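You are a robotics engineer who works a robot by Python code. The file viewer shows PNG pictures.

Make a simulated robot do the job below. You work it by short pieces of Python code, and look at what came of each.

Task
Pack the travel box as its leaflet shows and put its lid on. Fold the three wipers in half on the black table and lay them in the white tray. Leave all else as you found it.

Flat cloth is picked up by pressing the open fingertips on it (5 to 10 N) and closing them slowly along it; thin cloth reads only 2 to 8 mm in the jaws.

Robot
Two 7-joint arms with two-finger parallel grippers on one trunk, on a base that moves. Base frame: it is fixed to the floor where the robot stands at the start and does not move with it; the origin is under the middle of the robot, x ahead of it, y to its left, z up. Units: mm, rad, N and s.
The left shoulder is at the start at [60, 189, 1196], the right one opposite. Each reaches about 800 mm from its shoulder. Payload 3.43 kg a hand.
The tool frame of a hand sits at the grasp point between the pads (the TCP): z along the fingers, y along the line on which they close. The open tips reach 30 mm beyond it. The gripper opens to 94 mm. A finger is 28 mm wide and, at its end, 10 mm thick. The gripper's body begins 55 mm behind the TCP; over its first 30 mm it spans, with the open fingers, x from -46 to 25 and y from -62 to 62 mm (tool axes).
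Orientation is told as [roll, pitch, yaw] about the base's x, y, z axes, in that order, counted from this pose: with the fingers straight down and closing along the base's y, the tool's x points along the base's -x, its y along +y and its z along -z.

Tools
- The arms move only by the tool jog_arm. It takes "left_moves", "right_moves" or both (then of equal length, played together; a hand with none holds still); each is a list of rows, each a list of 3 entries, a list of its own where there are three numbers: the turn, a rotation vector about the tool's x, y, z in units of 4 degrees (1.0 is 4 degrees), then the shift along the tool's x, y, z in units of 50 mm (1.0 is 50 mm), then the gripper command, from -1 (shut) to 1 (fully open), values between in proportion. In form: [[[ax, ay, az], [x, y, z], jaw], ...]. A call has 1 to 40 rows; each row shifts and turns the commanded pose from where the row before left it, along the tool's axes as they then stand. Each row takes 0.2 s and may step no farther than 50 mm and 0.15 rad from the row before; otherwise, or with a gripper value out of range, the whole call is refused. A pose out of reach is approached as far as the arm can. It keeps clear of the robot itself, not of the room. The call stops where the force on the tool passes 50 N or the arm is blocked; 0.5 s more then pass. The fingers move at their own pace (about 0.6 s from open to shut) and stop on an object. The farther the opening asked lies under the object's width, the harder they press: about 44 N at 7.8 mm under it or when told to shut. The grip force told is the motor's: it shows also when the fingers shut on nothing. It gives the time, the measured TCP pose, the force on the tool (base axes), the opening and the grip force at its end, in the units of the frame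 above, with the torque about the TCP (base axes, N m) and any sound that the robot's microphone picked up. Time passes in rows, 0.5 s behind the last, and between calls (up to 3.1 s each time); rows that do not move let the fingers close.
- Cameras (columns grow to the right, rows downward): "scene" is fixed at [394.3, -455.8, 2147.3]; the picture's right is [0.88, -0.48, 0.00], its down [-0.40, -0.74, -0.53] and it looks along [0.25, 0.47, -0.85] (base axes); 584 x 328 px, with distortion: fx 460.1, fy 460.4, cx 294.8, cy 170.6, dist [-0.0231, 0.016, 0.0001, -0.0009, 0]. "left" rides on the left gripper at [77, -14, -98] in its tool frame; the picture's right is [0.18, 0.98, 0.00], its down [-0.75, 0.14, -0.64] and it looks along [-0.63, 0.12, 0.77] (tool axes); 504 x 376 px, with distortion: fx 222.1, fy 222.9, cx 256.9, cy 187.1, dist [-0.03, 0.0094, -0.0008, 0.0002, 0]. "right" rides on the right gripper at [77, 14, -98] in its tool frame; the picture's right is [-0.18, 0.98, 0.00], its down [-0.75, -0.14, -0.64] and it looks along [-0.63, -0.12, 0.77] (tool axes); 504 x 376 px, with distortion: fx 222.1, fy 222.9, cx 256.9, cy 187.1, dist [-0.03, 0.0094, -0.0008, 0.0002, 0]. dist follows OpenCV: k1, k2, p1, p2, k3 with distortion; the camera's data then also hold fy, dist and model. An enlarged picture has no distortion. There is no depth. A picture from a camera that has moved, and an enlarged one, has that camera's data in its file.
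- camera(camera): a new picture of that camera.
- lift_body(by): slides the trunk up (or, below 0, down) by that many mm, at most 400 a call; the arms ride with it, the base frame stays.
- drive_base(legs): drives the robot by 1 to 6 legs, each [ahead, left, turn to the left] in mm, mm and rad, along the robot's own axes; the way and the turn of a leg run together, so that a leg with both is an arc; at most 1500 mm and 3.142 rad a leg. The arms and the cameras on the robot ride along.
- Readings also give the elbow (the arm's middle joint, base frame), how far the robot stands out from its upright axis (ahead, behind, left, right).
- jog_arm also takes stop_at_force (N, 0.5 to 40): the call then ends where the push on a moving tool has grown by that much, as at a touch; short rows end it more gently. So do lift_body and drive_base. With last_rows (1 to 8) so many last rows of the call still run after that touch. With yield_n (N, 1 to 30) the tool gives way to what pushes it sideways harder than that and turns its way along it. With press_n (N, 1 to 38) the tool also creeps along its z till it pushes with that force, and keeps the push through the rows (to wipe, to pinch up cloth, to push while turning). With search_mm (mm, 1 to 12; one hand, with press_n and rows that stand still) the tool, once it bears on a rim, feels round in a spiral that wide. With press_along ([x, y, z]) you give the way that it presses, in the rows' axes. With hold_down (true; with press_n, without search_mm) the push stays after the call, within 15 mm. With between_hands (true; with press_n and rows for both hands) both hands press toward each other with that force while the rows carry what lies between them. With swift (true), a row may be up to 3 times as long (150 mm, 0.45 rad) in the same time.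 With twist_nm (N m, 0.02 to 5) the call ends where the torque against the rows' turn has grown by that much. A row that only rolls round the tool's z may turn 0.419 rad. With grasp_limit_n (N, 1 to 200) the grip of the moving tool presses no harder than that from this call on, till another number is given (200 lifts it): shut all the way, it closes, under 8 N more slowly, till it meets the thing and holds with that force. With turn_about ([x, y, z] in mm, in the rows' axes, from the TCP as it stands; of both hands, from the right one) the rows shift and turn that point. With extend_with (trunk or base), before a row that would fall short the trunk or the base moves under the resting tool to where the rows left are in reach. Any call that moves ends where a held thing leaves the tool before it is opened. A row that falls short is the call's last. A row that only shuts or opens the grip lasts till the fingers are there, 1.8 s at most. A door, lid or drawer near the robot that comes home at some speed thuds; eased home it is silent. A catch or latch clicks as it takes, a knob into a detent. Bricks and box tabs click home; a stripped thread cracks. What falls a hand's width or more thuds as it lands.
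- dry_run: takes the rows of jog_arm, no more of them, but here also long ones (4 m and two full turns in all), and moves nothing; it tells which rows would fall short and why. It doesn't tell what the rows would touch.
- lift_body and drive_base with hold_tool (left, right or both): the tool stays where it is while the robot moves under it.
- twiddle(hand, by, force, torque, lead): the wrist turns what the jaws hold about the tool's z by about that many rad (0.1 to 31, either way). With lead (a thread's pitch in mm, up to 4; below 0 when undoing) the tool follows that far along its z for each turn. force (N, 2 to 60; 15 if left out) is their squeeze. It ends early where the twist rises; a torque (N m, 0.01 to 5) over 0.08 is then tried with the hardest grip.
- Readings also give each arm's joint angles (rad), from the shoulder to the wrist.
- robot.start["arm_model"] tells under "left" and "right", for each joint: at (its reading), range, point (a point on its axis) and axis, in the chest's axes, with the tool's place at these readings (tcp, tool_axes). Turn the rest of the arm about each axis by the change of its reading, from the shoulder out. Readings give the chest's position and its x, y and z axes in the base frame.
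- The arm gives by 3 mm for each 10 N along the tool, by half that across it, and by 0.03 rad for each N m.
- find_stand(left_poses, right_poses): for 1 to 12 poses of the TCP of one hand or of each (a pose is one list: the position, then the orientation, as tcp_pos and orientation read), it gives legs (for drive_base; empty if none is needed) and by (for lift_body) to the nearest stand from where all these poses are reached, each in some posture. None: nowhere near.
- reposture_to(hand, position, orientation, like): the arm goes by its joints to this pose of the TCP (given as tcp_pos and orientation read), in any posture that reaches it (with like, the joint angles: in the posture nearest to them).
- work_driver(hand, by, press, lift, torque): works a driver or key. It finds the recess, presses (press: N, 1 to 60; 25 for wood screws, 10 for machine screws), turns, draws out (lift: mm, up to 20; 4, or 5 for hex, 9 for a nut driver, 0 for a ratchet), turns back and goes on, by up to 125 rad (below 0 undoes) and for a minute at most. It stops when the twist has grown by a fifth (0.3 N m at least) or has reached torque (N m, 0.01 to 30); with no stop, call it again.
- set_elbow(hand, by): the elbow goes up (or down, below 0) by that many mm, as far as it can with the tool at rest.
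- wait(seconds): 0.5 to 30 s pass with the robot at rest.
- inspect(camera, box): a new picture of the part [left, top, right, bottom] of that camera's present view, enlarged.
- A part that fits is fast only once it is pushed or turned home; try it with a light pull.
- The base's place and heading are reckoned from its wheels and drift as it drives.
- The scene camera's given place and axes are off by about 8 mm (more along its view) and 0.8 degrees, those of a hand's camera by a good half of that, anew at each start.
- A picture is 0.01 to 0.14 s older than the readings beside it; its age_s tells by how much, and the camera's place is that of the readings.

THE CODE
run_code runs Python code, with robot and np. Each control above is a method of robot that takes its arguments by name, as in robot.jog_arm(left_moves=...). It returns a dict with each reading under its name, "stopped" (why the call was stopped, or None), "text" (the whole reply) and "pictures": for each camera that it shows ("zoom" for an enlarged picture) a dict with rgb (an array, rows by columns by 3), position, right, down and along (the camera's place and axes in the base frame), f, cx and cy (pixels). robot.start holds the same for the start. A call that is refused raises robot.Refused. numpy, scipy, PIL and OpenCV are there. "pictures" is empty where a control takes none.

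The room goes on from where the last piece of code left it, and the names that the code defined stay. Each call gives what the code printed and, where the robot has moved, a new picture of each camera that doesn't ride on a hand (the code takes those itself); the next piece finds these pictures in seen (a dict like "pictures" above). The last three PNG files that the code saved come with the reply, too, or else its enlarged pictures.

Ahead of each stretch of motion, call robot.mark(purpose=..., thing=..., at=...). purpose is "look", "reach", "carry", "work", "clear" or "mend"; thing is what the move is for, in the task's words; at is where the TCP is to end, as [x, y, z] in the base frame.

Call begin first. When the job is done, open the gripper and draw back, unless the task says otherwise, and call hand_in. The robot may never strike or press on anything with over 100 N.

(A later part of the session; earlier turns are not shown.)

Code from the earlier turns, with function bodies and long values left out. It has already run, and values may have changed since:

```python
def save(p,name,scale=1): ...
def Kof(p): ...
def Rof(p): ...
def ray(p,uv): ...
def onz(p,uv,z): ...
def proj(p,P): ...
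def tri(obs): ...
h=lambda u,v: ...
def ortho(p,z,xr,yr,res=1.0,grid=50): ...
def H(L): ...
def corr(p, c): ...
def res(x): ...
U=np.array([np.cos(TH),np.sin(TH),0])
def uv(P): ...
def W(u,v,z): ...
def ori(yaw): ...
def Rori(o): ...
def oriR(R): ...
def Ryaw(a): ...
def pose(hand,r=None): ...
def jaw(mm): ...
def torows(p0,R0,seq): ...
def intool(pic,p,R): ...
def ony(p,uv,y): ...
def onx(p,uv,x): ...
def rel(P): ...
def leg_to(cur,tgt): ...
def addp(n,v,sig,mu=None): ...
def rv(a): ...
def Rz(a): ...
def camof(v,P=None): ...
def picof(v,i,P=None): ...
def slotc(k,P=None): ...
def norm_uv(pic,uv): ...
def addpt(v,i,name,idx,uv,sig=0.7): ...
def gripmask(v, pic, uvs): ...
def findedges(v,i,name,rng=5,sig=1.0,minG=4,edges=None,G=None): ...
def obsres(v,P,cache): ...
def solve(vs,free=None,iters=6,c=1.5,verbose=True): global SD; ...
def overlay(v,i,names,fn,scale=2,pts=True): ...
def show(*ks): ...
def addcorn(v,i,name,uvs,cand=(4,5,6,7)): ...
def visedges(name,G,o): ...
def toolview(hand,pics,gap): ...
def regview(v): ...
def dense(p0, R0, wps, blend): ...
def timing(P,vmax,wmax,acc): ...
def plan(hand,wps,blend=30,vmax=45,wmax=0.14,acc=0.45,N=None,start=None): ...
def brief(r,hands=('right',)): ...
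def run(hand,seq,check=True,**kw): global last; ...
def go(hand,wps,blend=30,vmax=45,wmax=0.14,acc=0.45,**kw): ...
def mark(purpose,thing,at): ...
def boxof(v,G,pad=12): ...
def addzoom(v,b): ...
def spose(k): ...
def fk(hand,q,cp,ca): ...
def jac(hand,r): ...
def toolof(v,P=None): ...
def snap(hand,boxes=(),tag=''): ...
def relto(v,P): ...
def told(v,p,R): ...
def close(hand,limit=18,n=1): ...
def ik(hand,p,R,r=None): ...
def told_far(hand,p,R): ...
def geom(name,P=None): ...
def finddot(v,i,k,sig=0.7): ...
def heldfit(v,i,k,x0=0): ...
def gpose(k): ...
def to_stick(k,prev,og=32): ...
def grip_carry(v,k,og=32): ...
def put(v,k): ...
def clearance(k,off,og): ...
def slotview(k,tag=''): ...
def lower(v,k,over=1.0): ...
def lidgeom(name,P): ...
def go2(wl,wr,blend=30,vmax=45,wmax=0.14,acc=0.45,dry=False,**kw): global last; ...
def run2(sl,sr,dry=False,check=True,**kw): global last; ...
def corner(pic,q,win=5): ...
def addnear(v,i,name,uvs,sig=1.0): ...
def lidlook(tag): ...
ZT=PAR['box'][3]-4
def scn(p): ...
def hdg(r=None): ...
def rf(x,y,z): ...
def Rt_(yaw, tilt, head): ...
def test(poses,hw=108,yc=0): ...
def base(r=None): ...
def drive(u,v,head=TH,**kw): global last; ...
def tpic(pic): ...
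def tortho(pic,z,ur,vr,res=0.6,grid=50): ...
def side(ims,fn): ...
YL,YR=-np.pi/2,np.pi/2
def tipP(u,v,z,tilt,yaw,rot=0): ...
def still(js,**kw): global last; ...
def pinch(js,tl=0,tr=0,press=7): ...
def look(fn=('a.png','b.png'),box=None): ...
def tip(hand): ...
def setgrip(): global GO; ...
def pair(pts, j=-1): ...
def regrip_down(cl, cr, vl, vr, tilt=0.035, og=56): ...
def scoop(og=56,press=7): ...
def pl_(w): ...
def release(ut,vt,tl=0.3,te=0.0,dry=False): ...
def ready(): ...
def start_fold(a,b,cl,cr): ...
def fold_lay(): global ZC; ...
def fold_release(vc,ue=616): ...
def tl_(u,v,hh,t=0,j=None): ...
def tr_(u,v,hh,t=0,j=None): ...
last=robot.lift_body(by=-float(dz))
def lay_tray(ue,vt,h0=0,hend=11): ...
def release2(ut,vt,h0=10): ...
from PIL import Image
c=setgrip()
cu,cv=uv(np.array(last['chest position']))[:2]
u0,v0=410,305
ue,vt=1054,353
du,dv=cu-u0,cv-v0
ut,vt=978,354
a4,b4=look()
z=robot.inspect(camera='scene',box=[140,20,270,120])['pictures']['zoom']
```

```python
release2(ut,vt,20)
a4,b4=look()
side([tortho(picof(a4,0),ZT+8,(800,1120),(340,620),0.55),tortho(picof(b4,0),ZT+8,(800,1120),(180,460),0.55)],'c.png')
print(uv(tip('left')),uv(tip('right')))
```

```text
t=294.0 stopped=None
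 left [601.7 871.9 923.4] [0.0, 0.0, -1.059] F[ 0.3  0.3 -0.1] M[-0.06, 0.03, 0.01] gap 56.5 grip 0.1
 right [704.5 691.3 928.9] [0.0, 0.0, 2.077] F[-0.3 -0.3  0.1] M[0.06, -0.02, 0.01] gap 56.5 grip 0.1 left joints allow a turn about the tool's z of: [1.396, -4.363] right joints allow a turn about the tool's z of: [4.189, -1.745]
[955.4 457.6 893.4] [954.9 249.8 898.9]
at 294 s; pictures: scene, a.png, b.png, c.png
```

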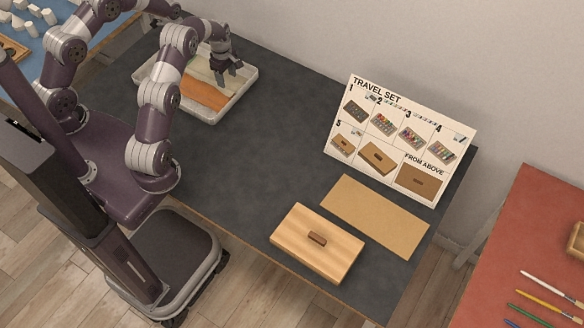

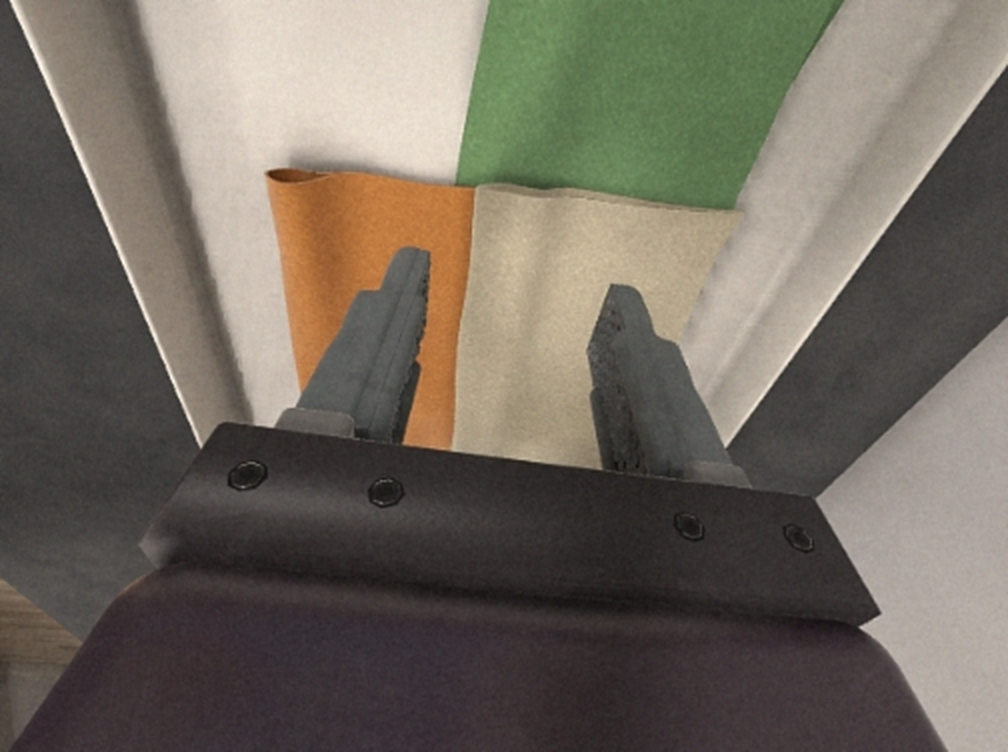

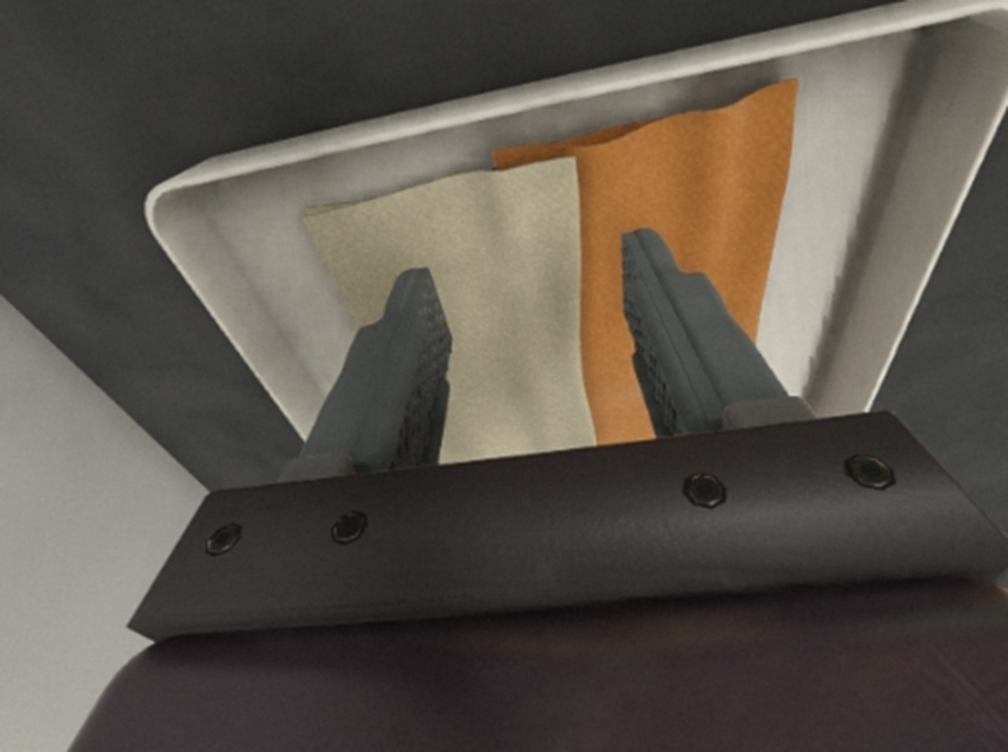

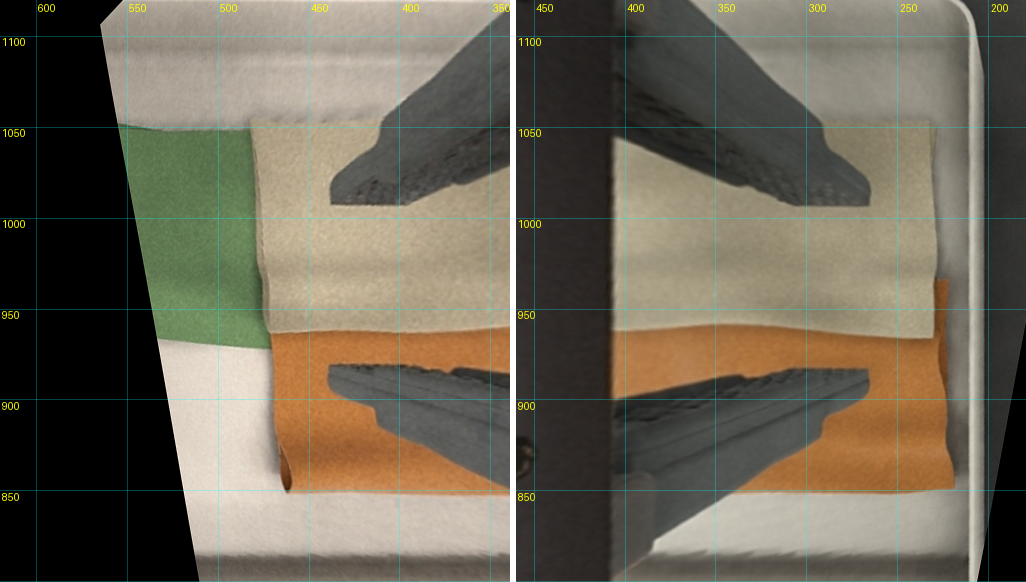

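```python
hd=hdg();out=[]
mark('clear','wipers in the white tray',rf(330,140,1030))
for hand,yw,sg in (('left',YL,1),('right',YR,-1)):
    p,R=pose(hand);out.append([(p+[0,0,55]-U*25,R,jaw(75)),(rf(330,sg*150,1030),Rt_(yw,0,hd),1.0)])
go2(*out,blend=50)
z=robot.inspect(camera='scene',box=[125,25,265,130])['pictures']['zoom']
Image.fromarray(z['rgb']).resize((1008,756),Image.LANCZOS).save('z.png')
z2=robot.inspect(camera='scene',box=[255,60,495,300])['pictures']['zoom']
Image.fromarray(z2['rgb']).resize((900,900),Image.LANCZOS).save('z2.png')
p=robot.camera(camera='scene')['pictures']['scene']
Image.fromarray(np.vstack([robot.start['pictures']['scene']['rgb'],p['rgb']])).resize((1051,1181),Image.LANCZOS).save('scene.png')
```

```text
t=296.1 stopped=None
 left [ 421.2  764.2 1029.9] [0.002, 0.0, -1.061] F[ 0.2  0.2 -0.1] M[-0.04, 0.02, 0.01] gap 94.1 grip 0.0
 right [ 570.4  502.4 1029.9] [0.0, 0.002, 2.086] F[-0.3  0.   0. ] M[0.02, -0.04, 0.01] gap 93.5 grip 0.0 left joints allow a turn about the tool's z of: [1.571, -4.363] right joints allow a turn about the tool's z of: [4.363, -1.571]
at 296 s; pictures: scene, z.png, z2.png, scene.png
```

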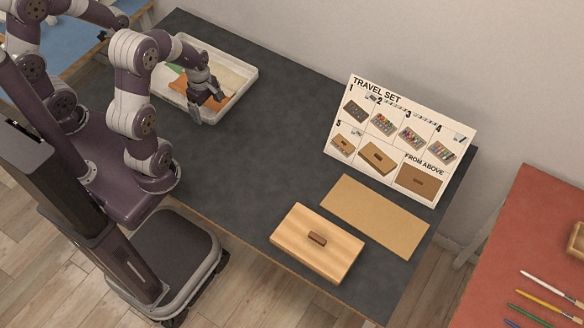

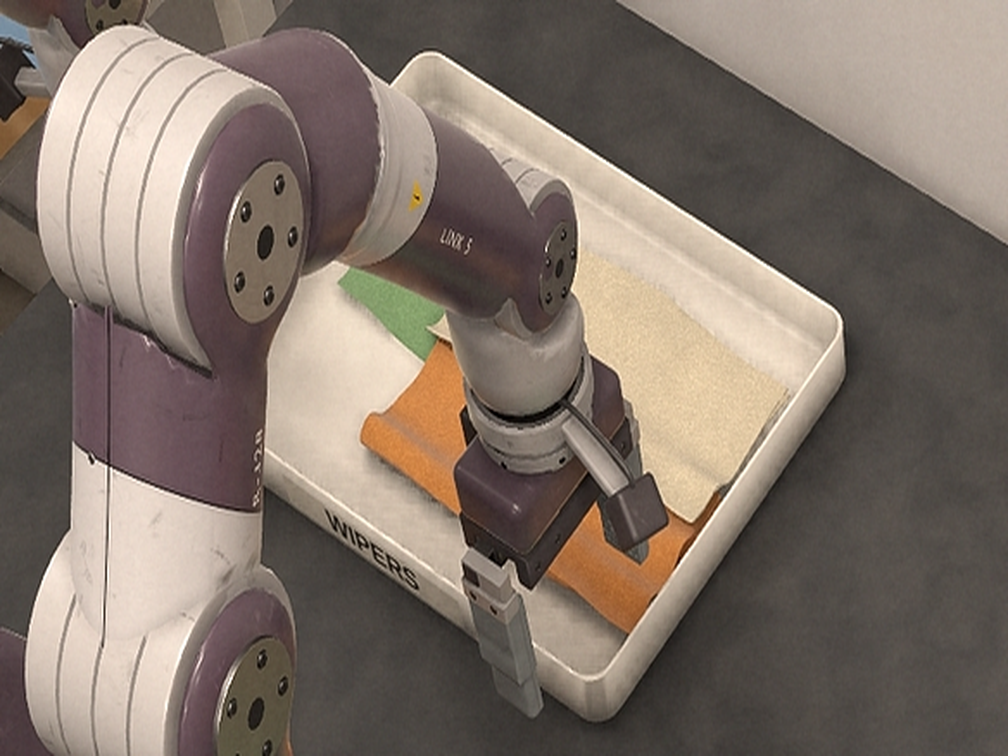

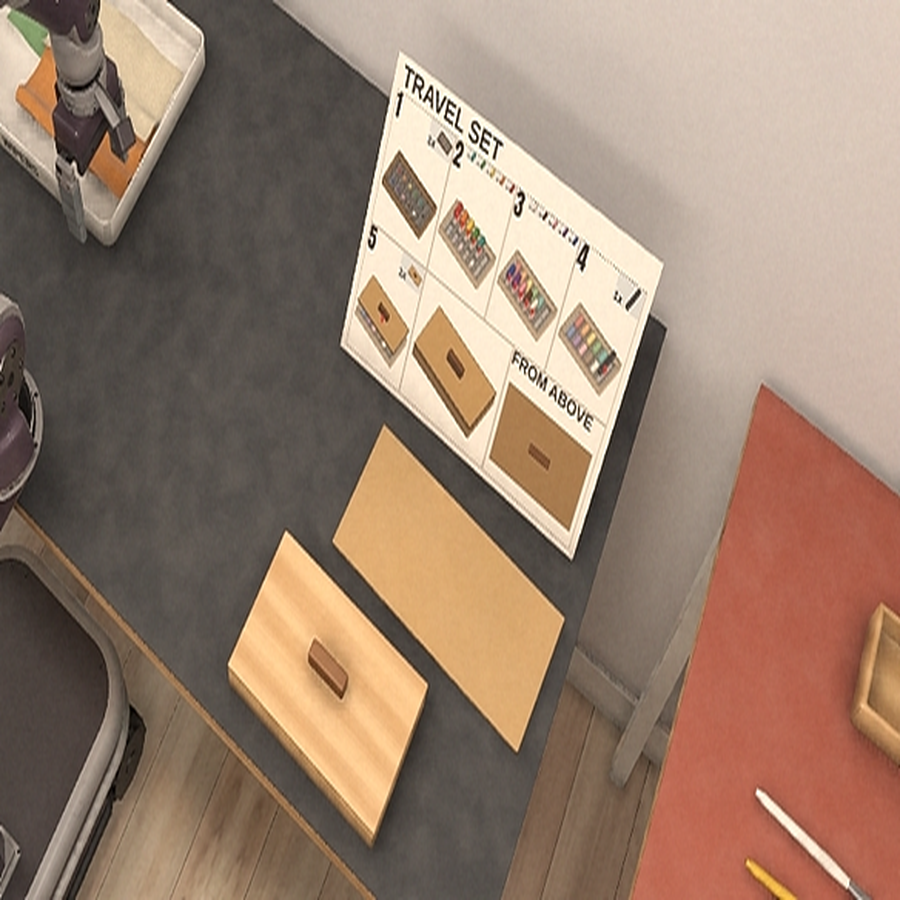

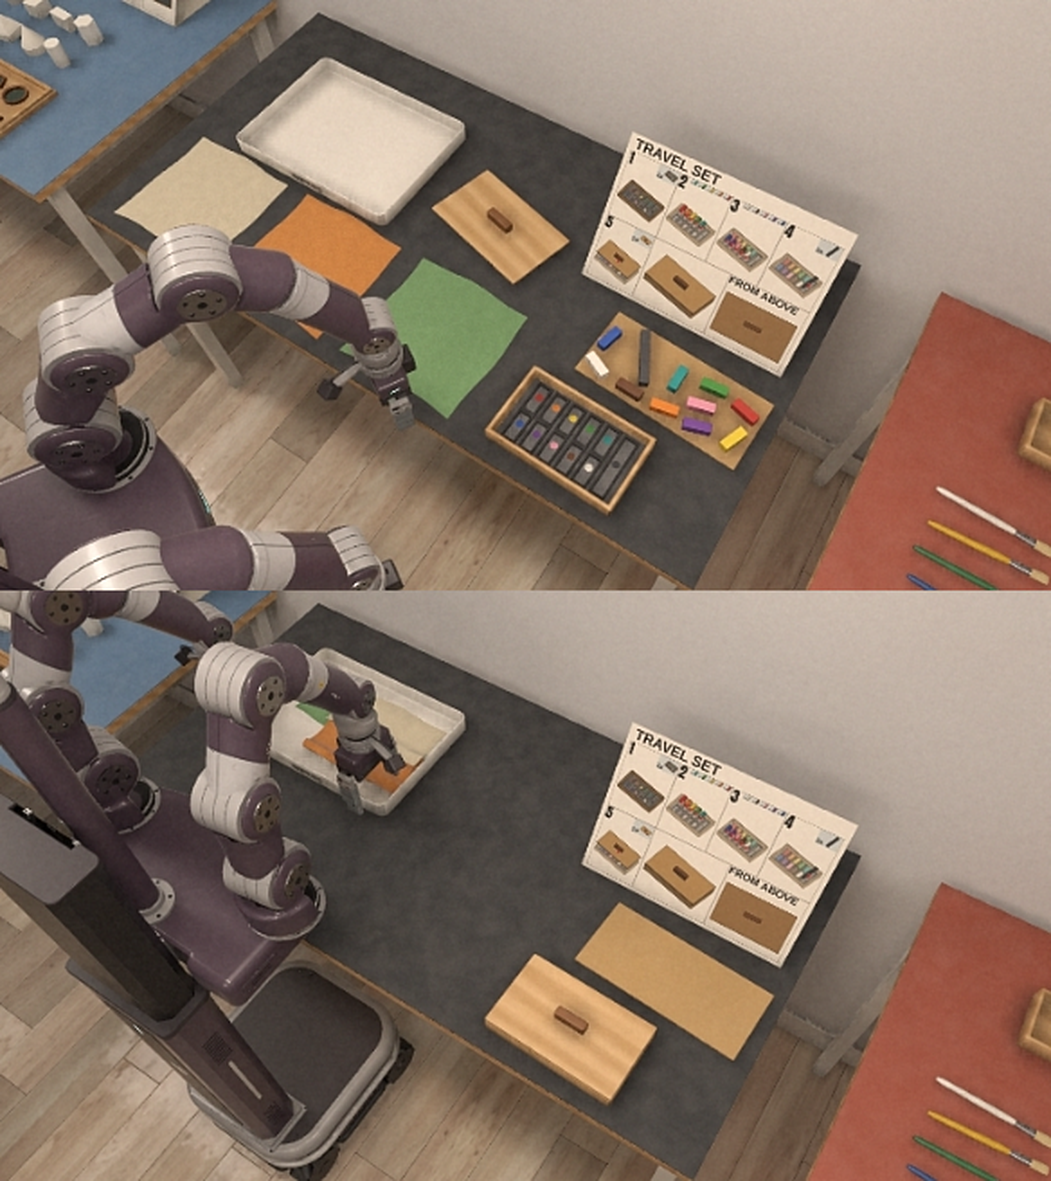

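```python
a5,b5=look()
side([tortho(picof(a5,0),ZT+8,(780,1120),(180,620),0.8),tortho(picof(b5,0),ZT+8,(780,1120),(180,620),0.8)],'c.png')
```

```text
at 296 s; pictures: a.png, b.png, c.png
```

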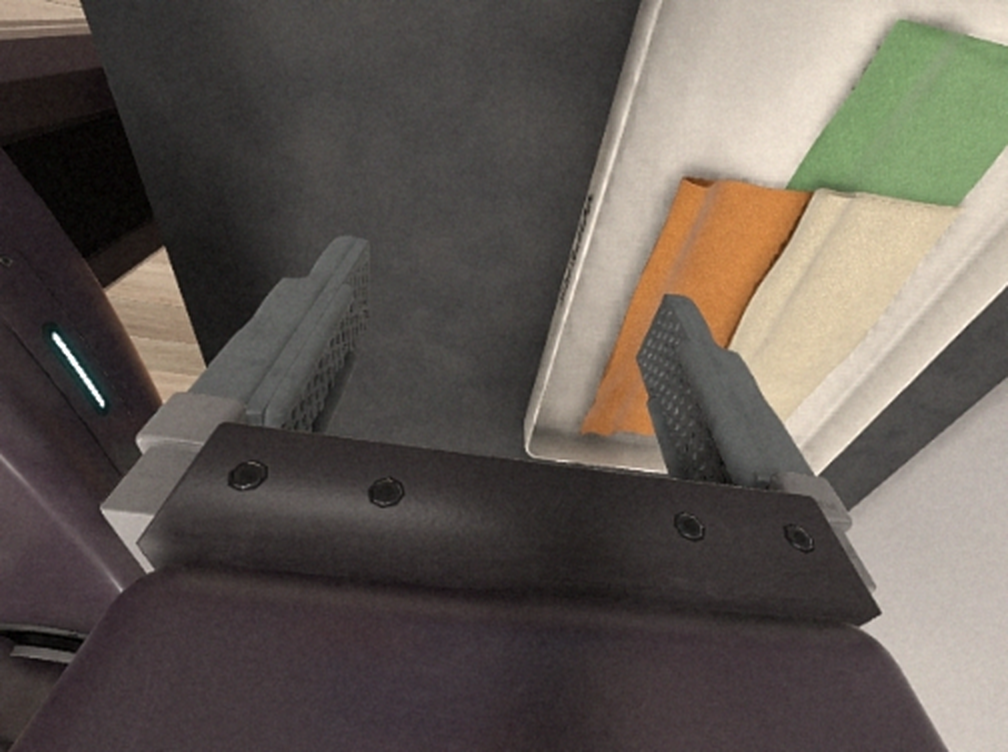

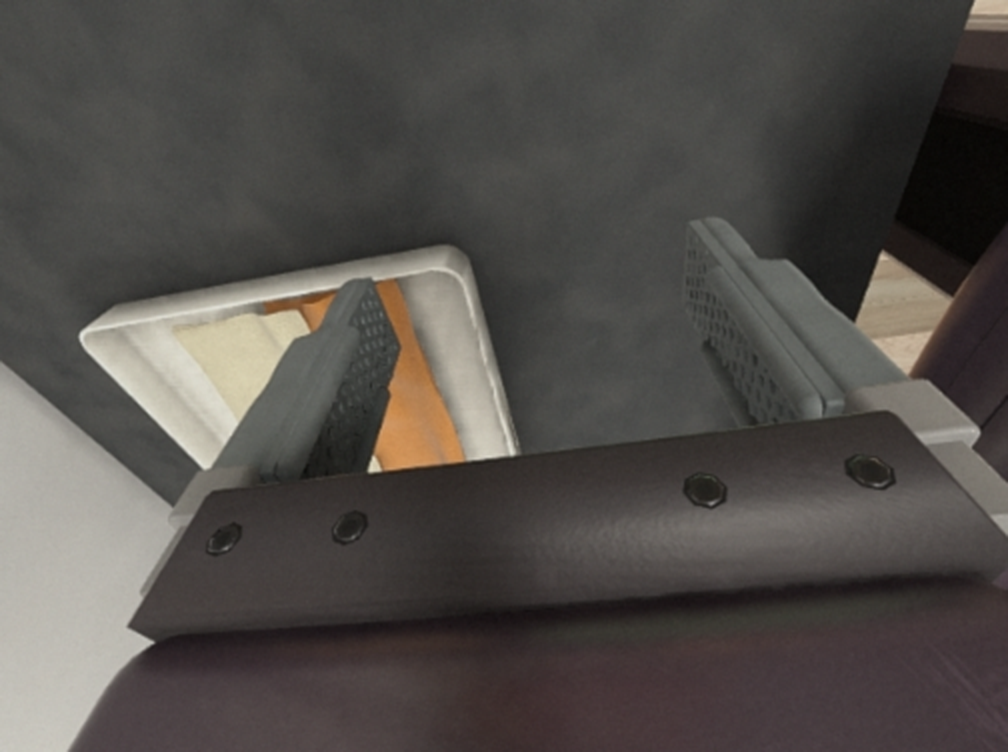

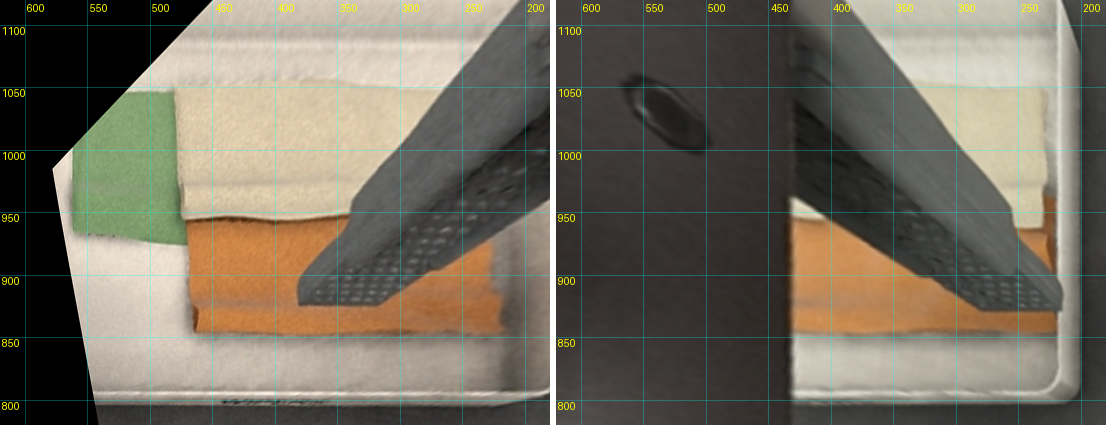

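Request:
hand_in()

```text
Handed in.
```

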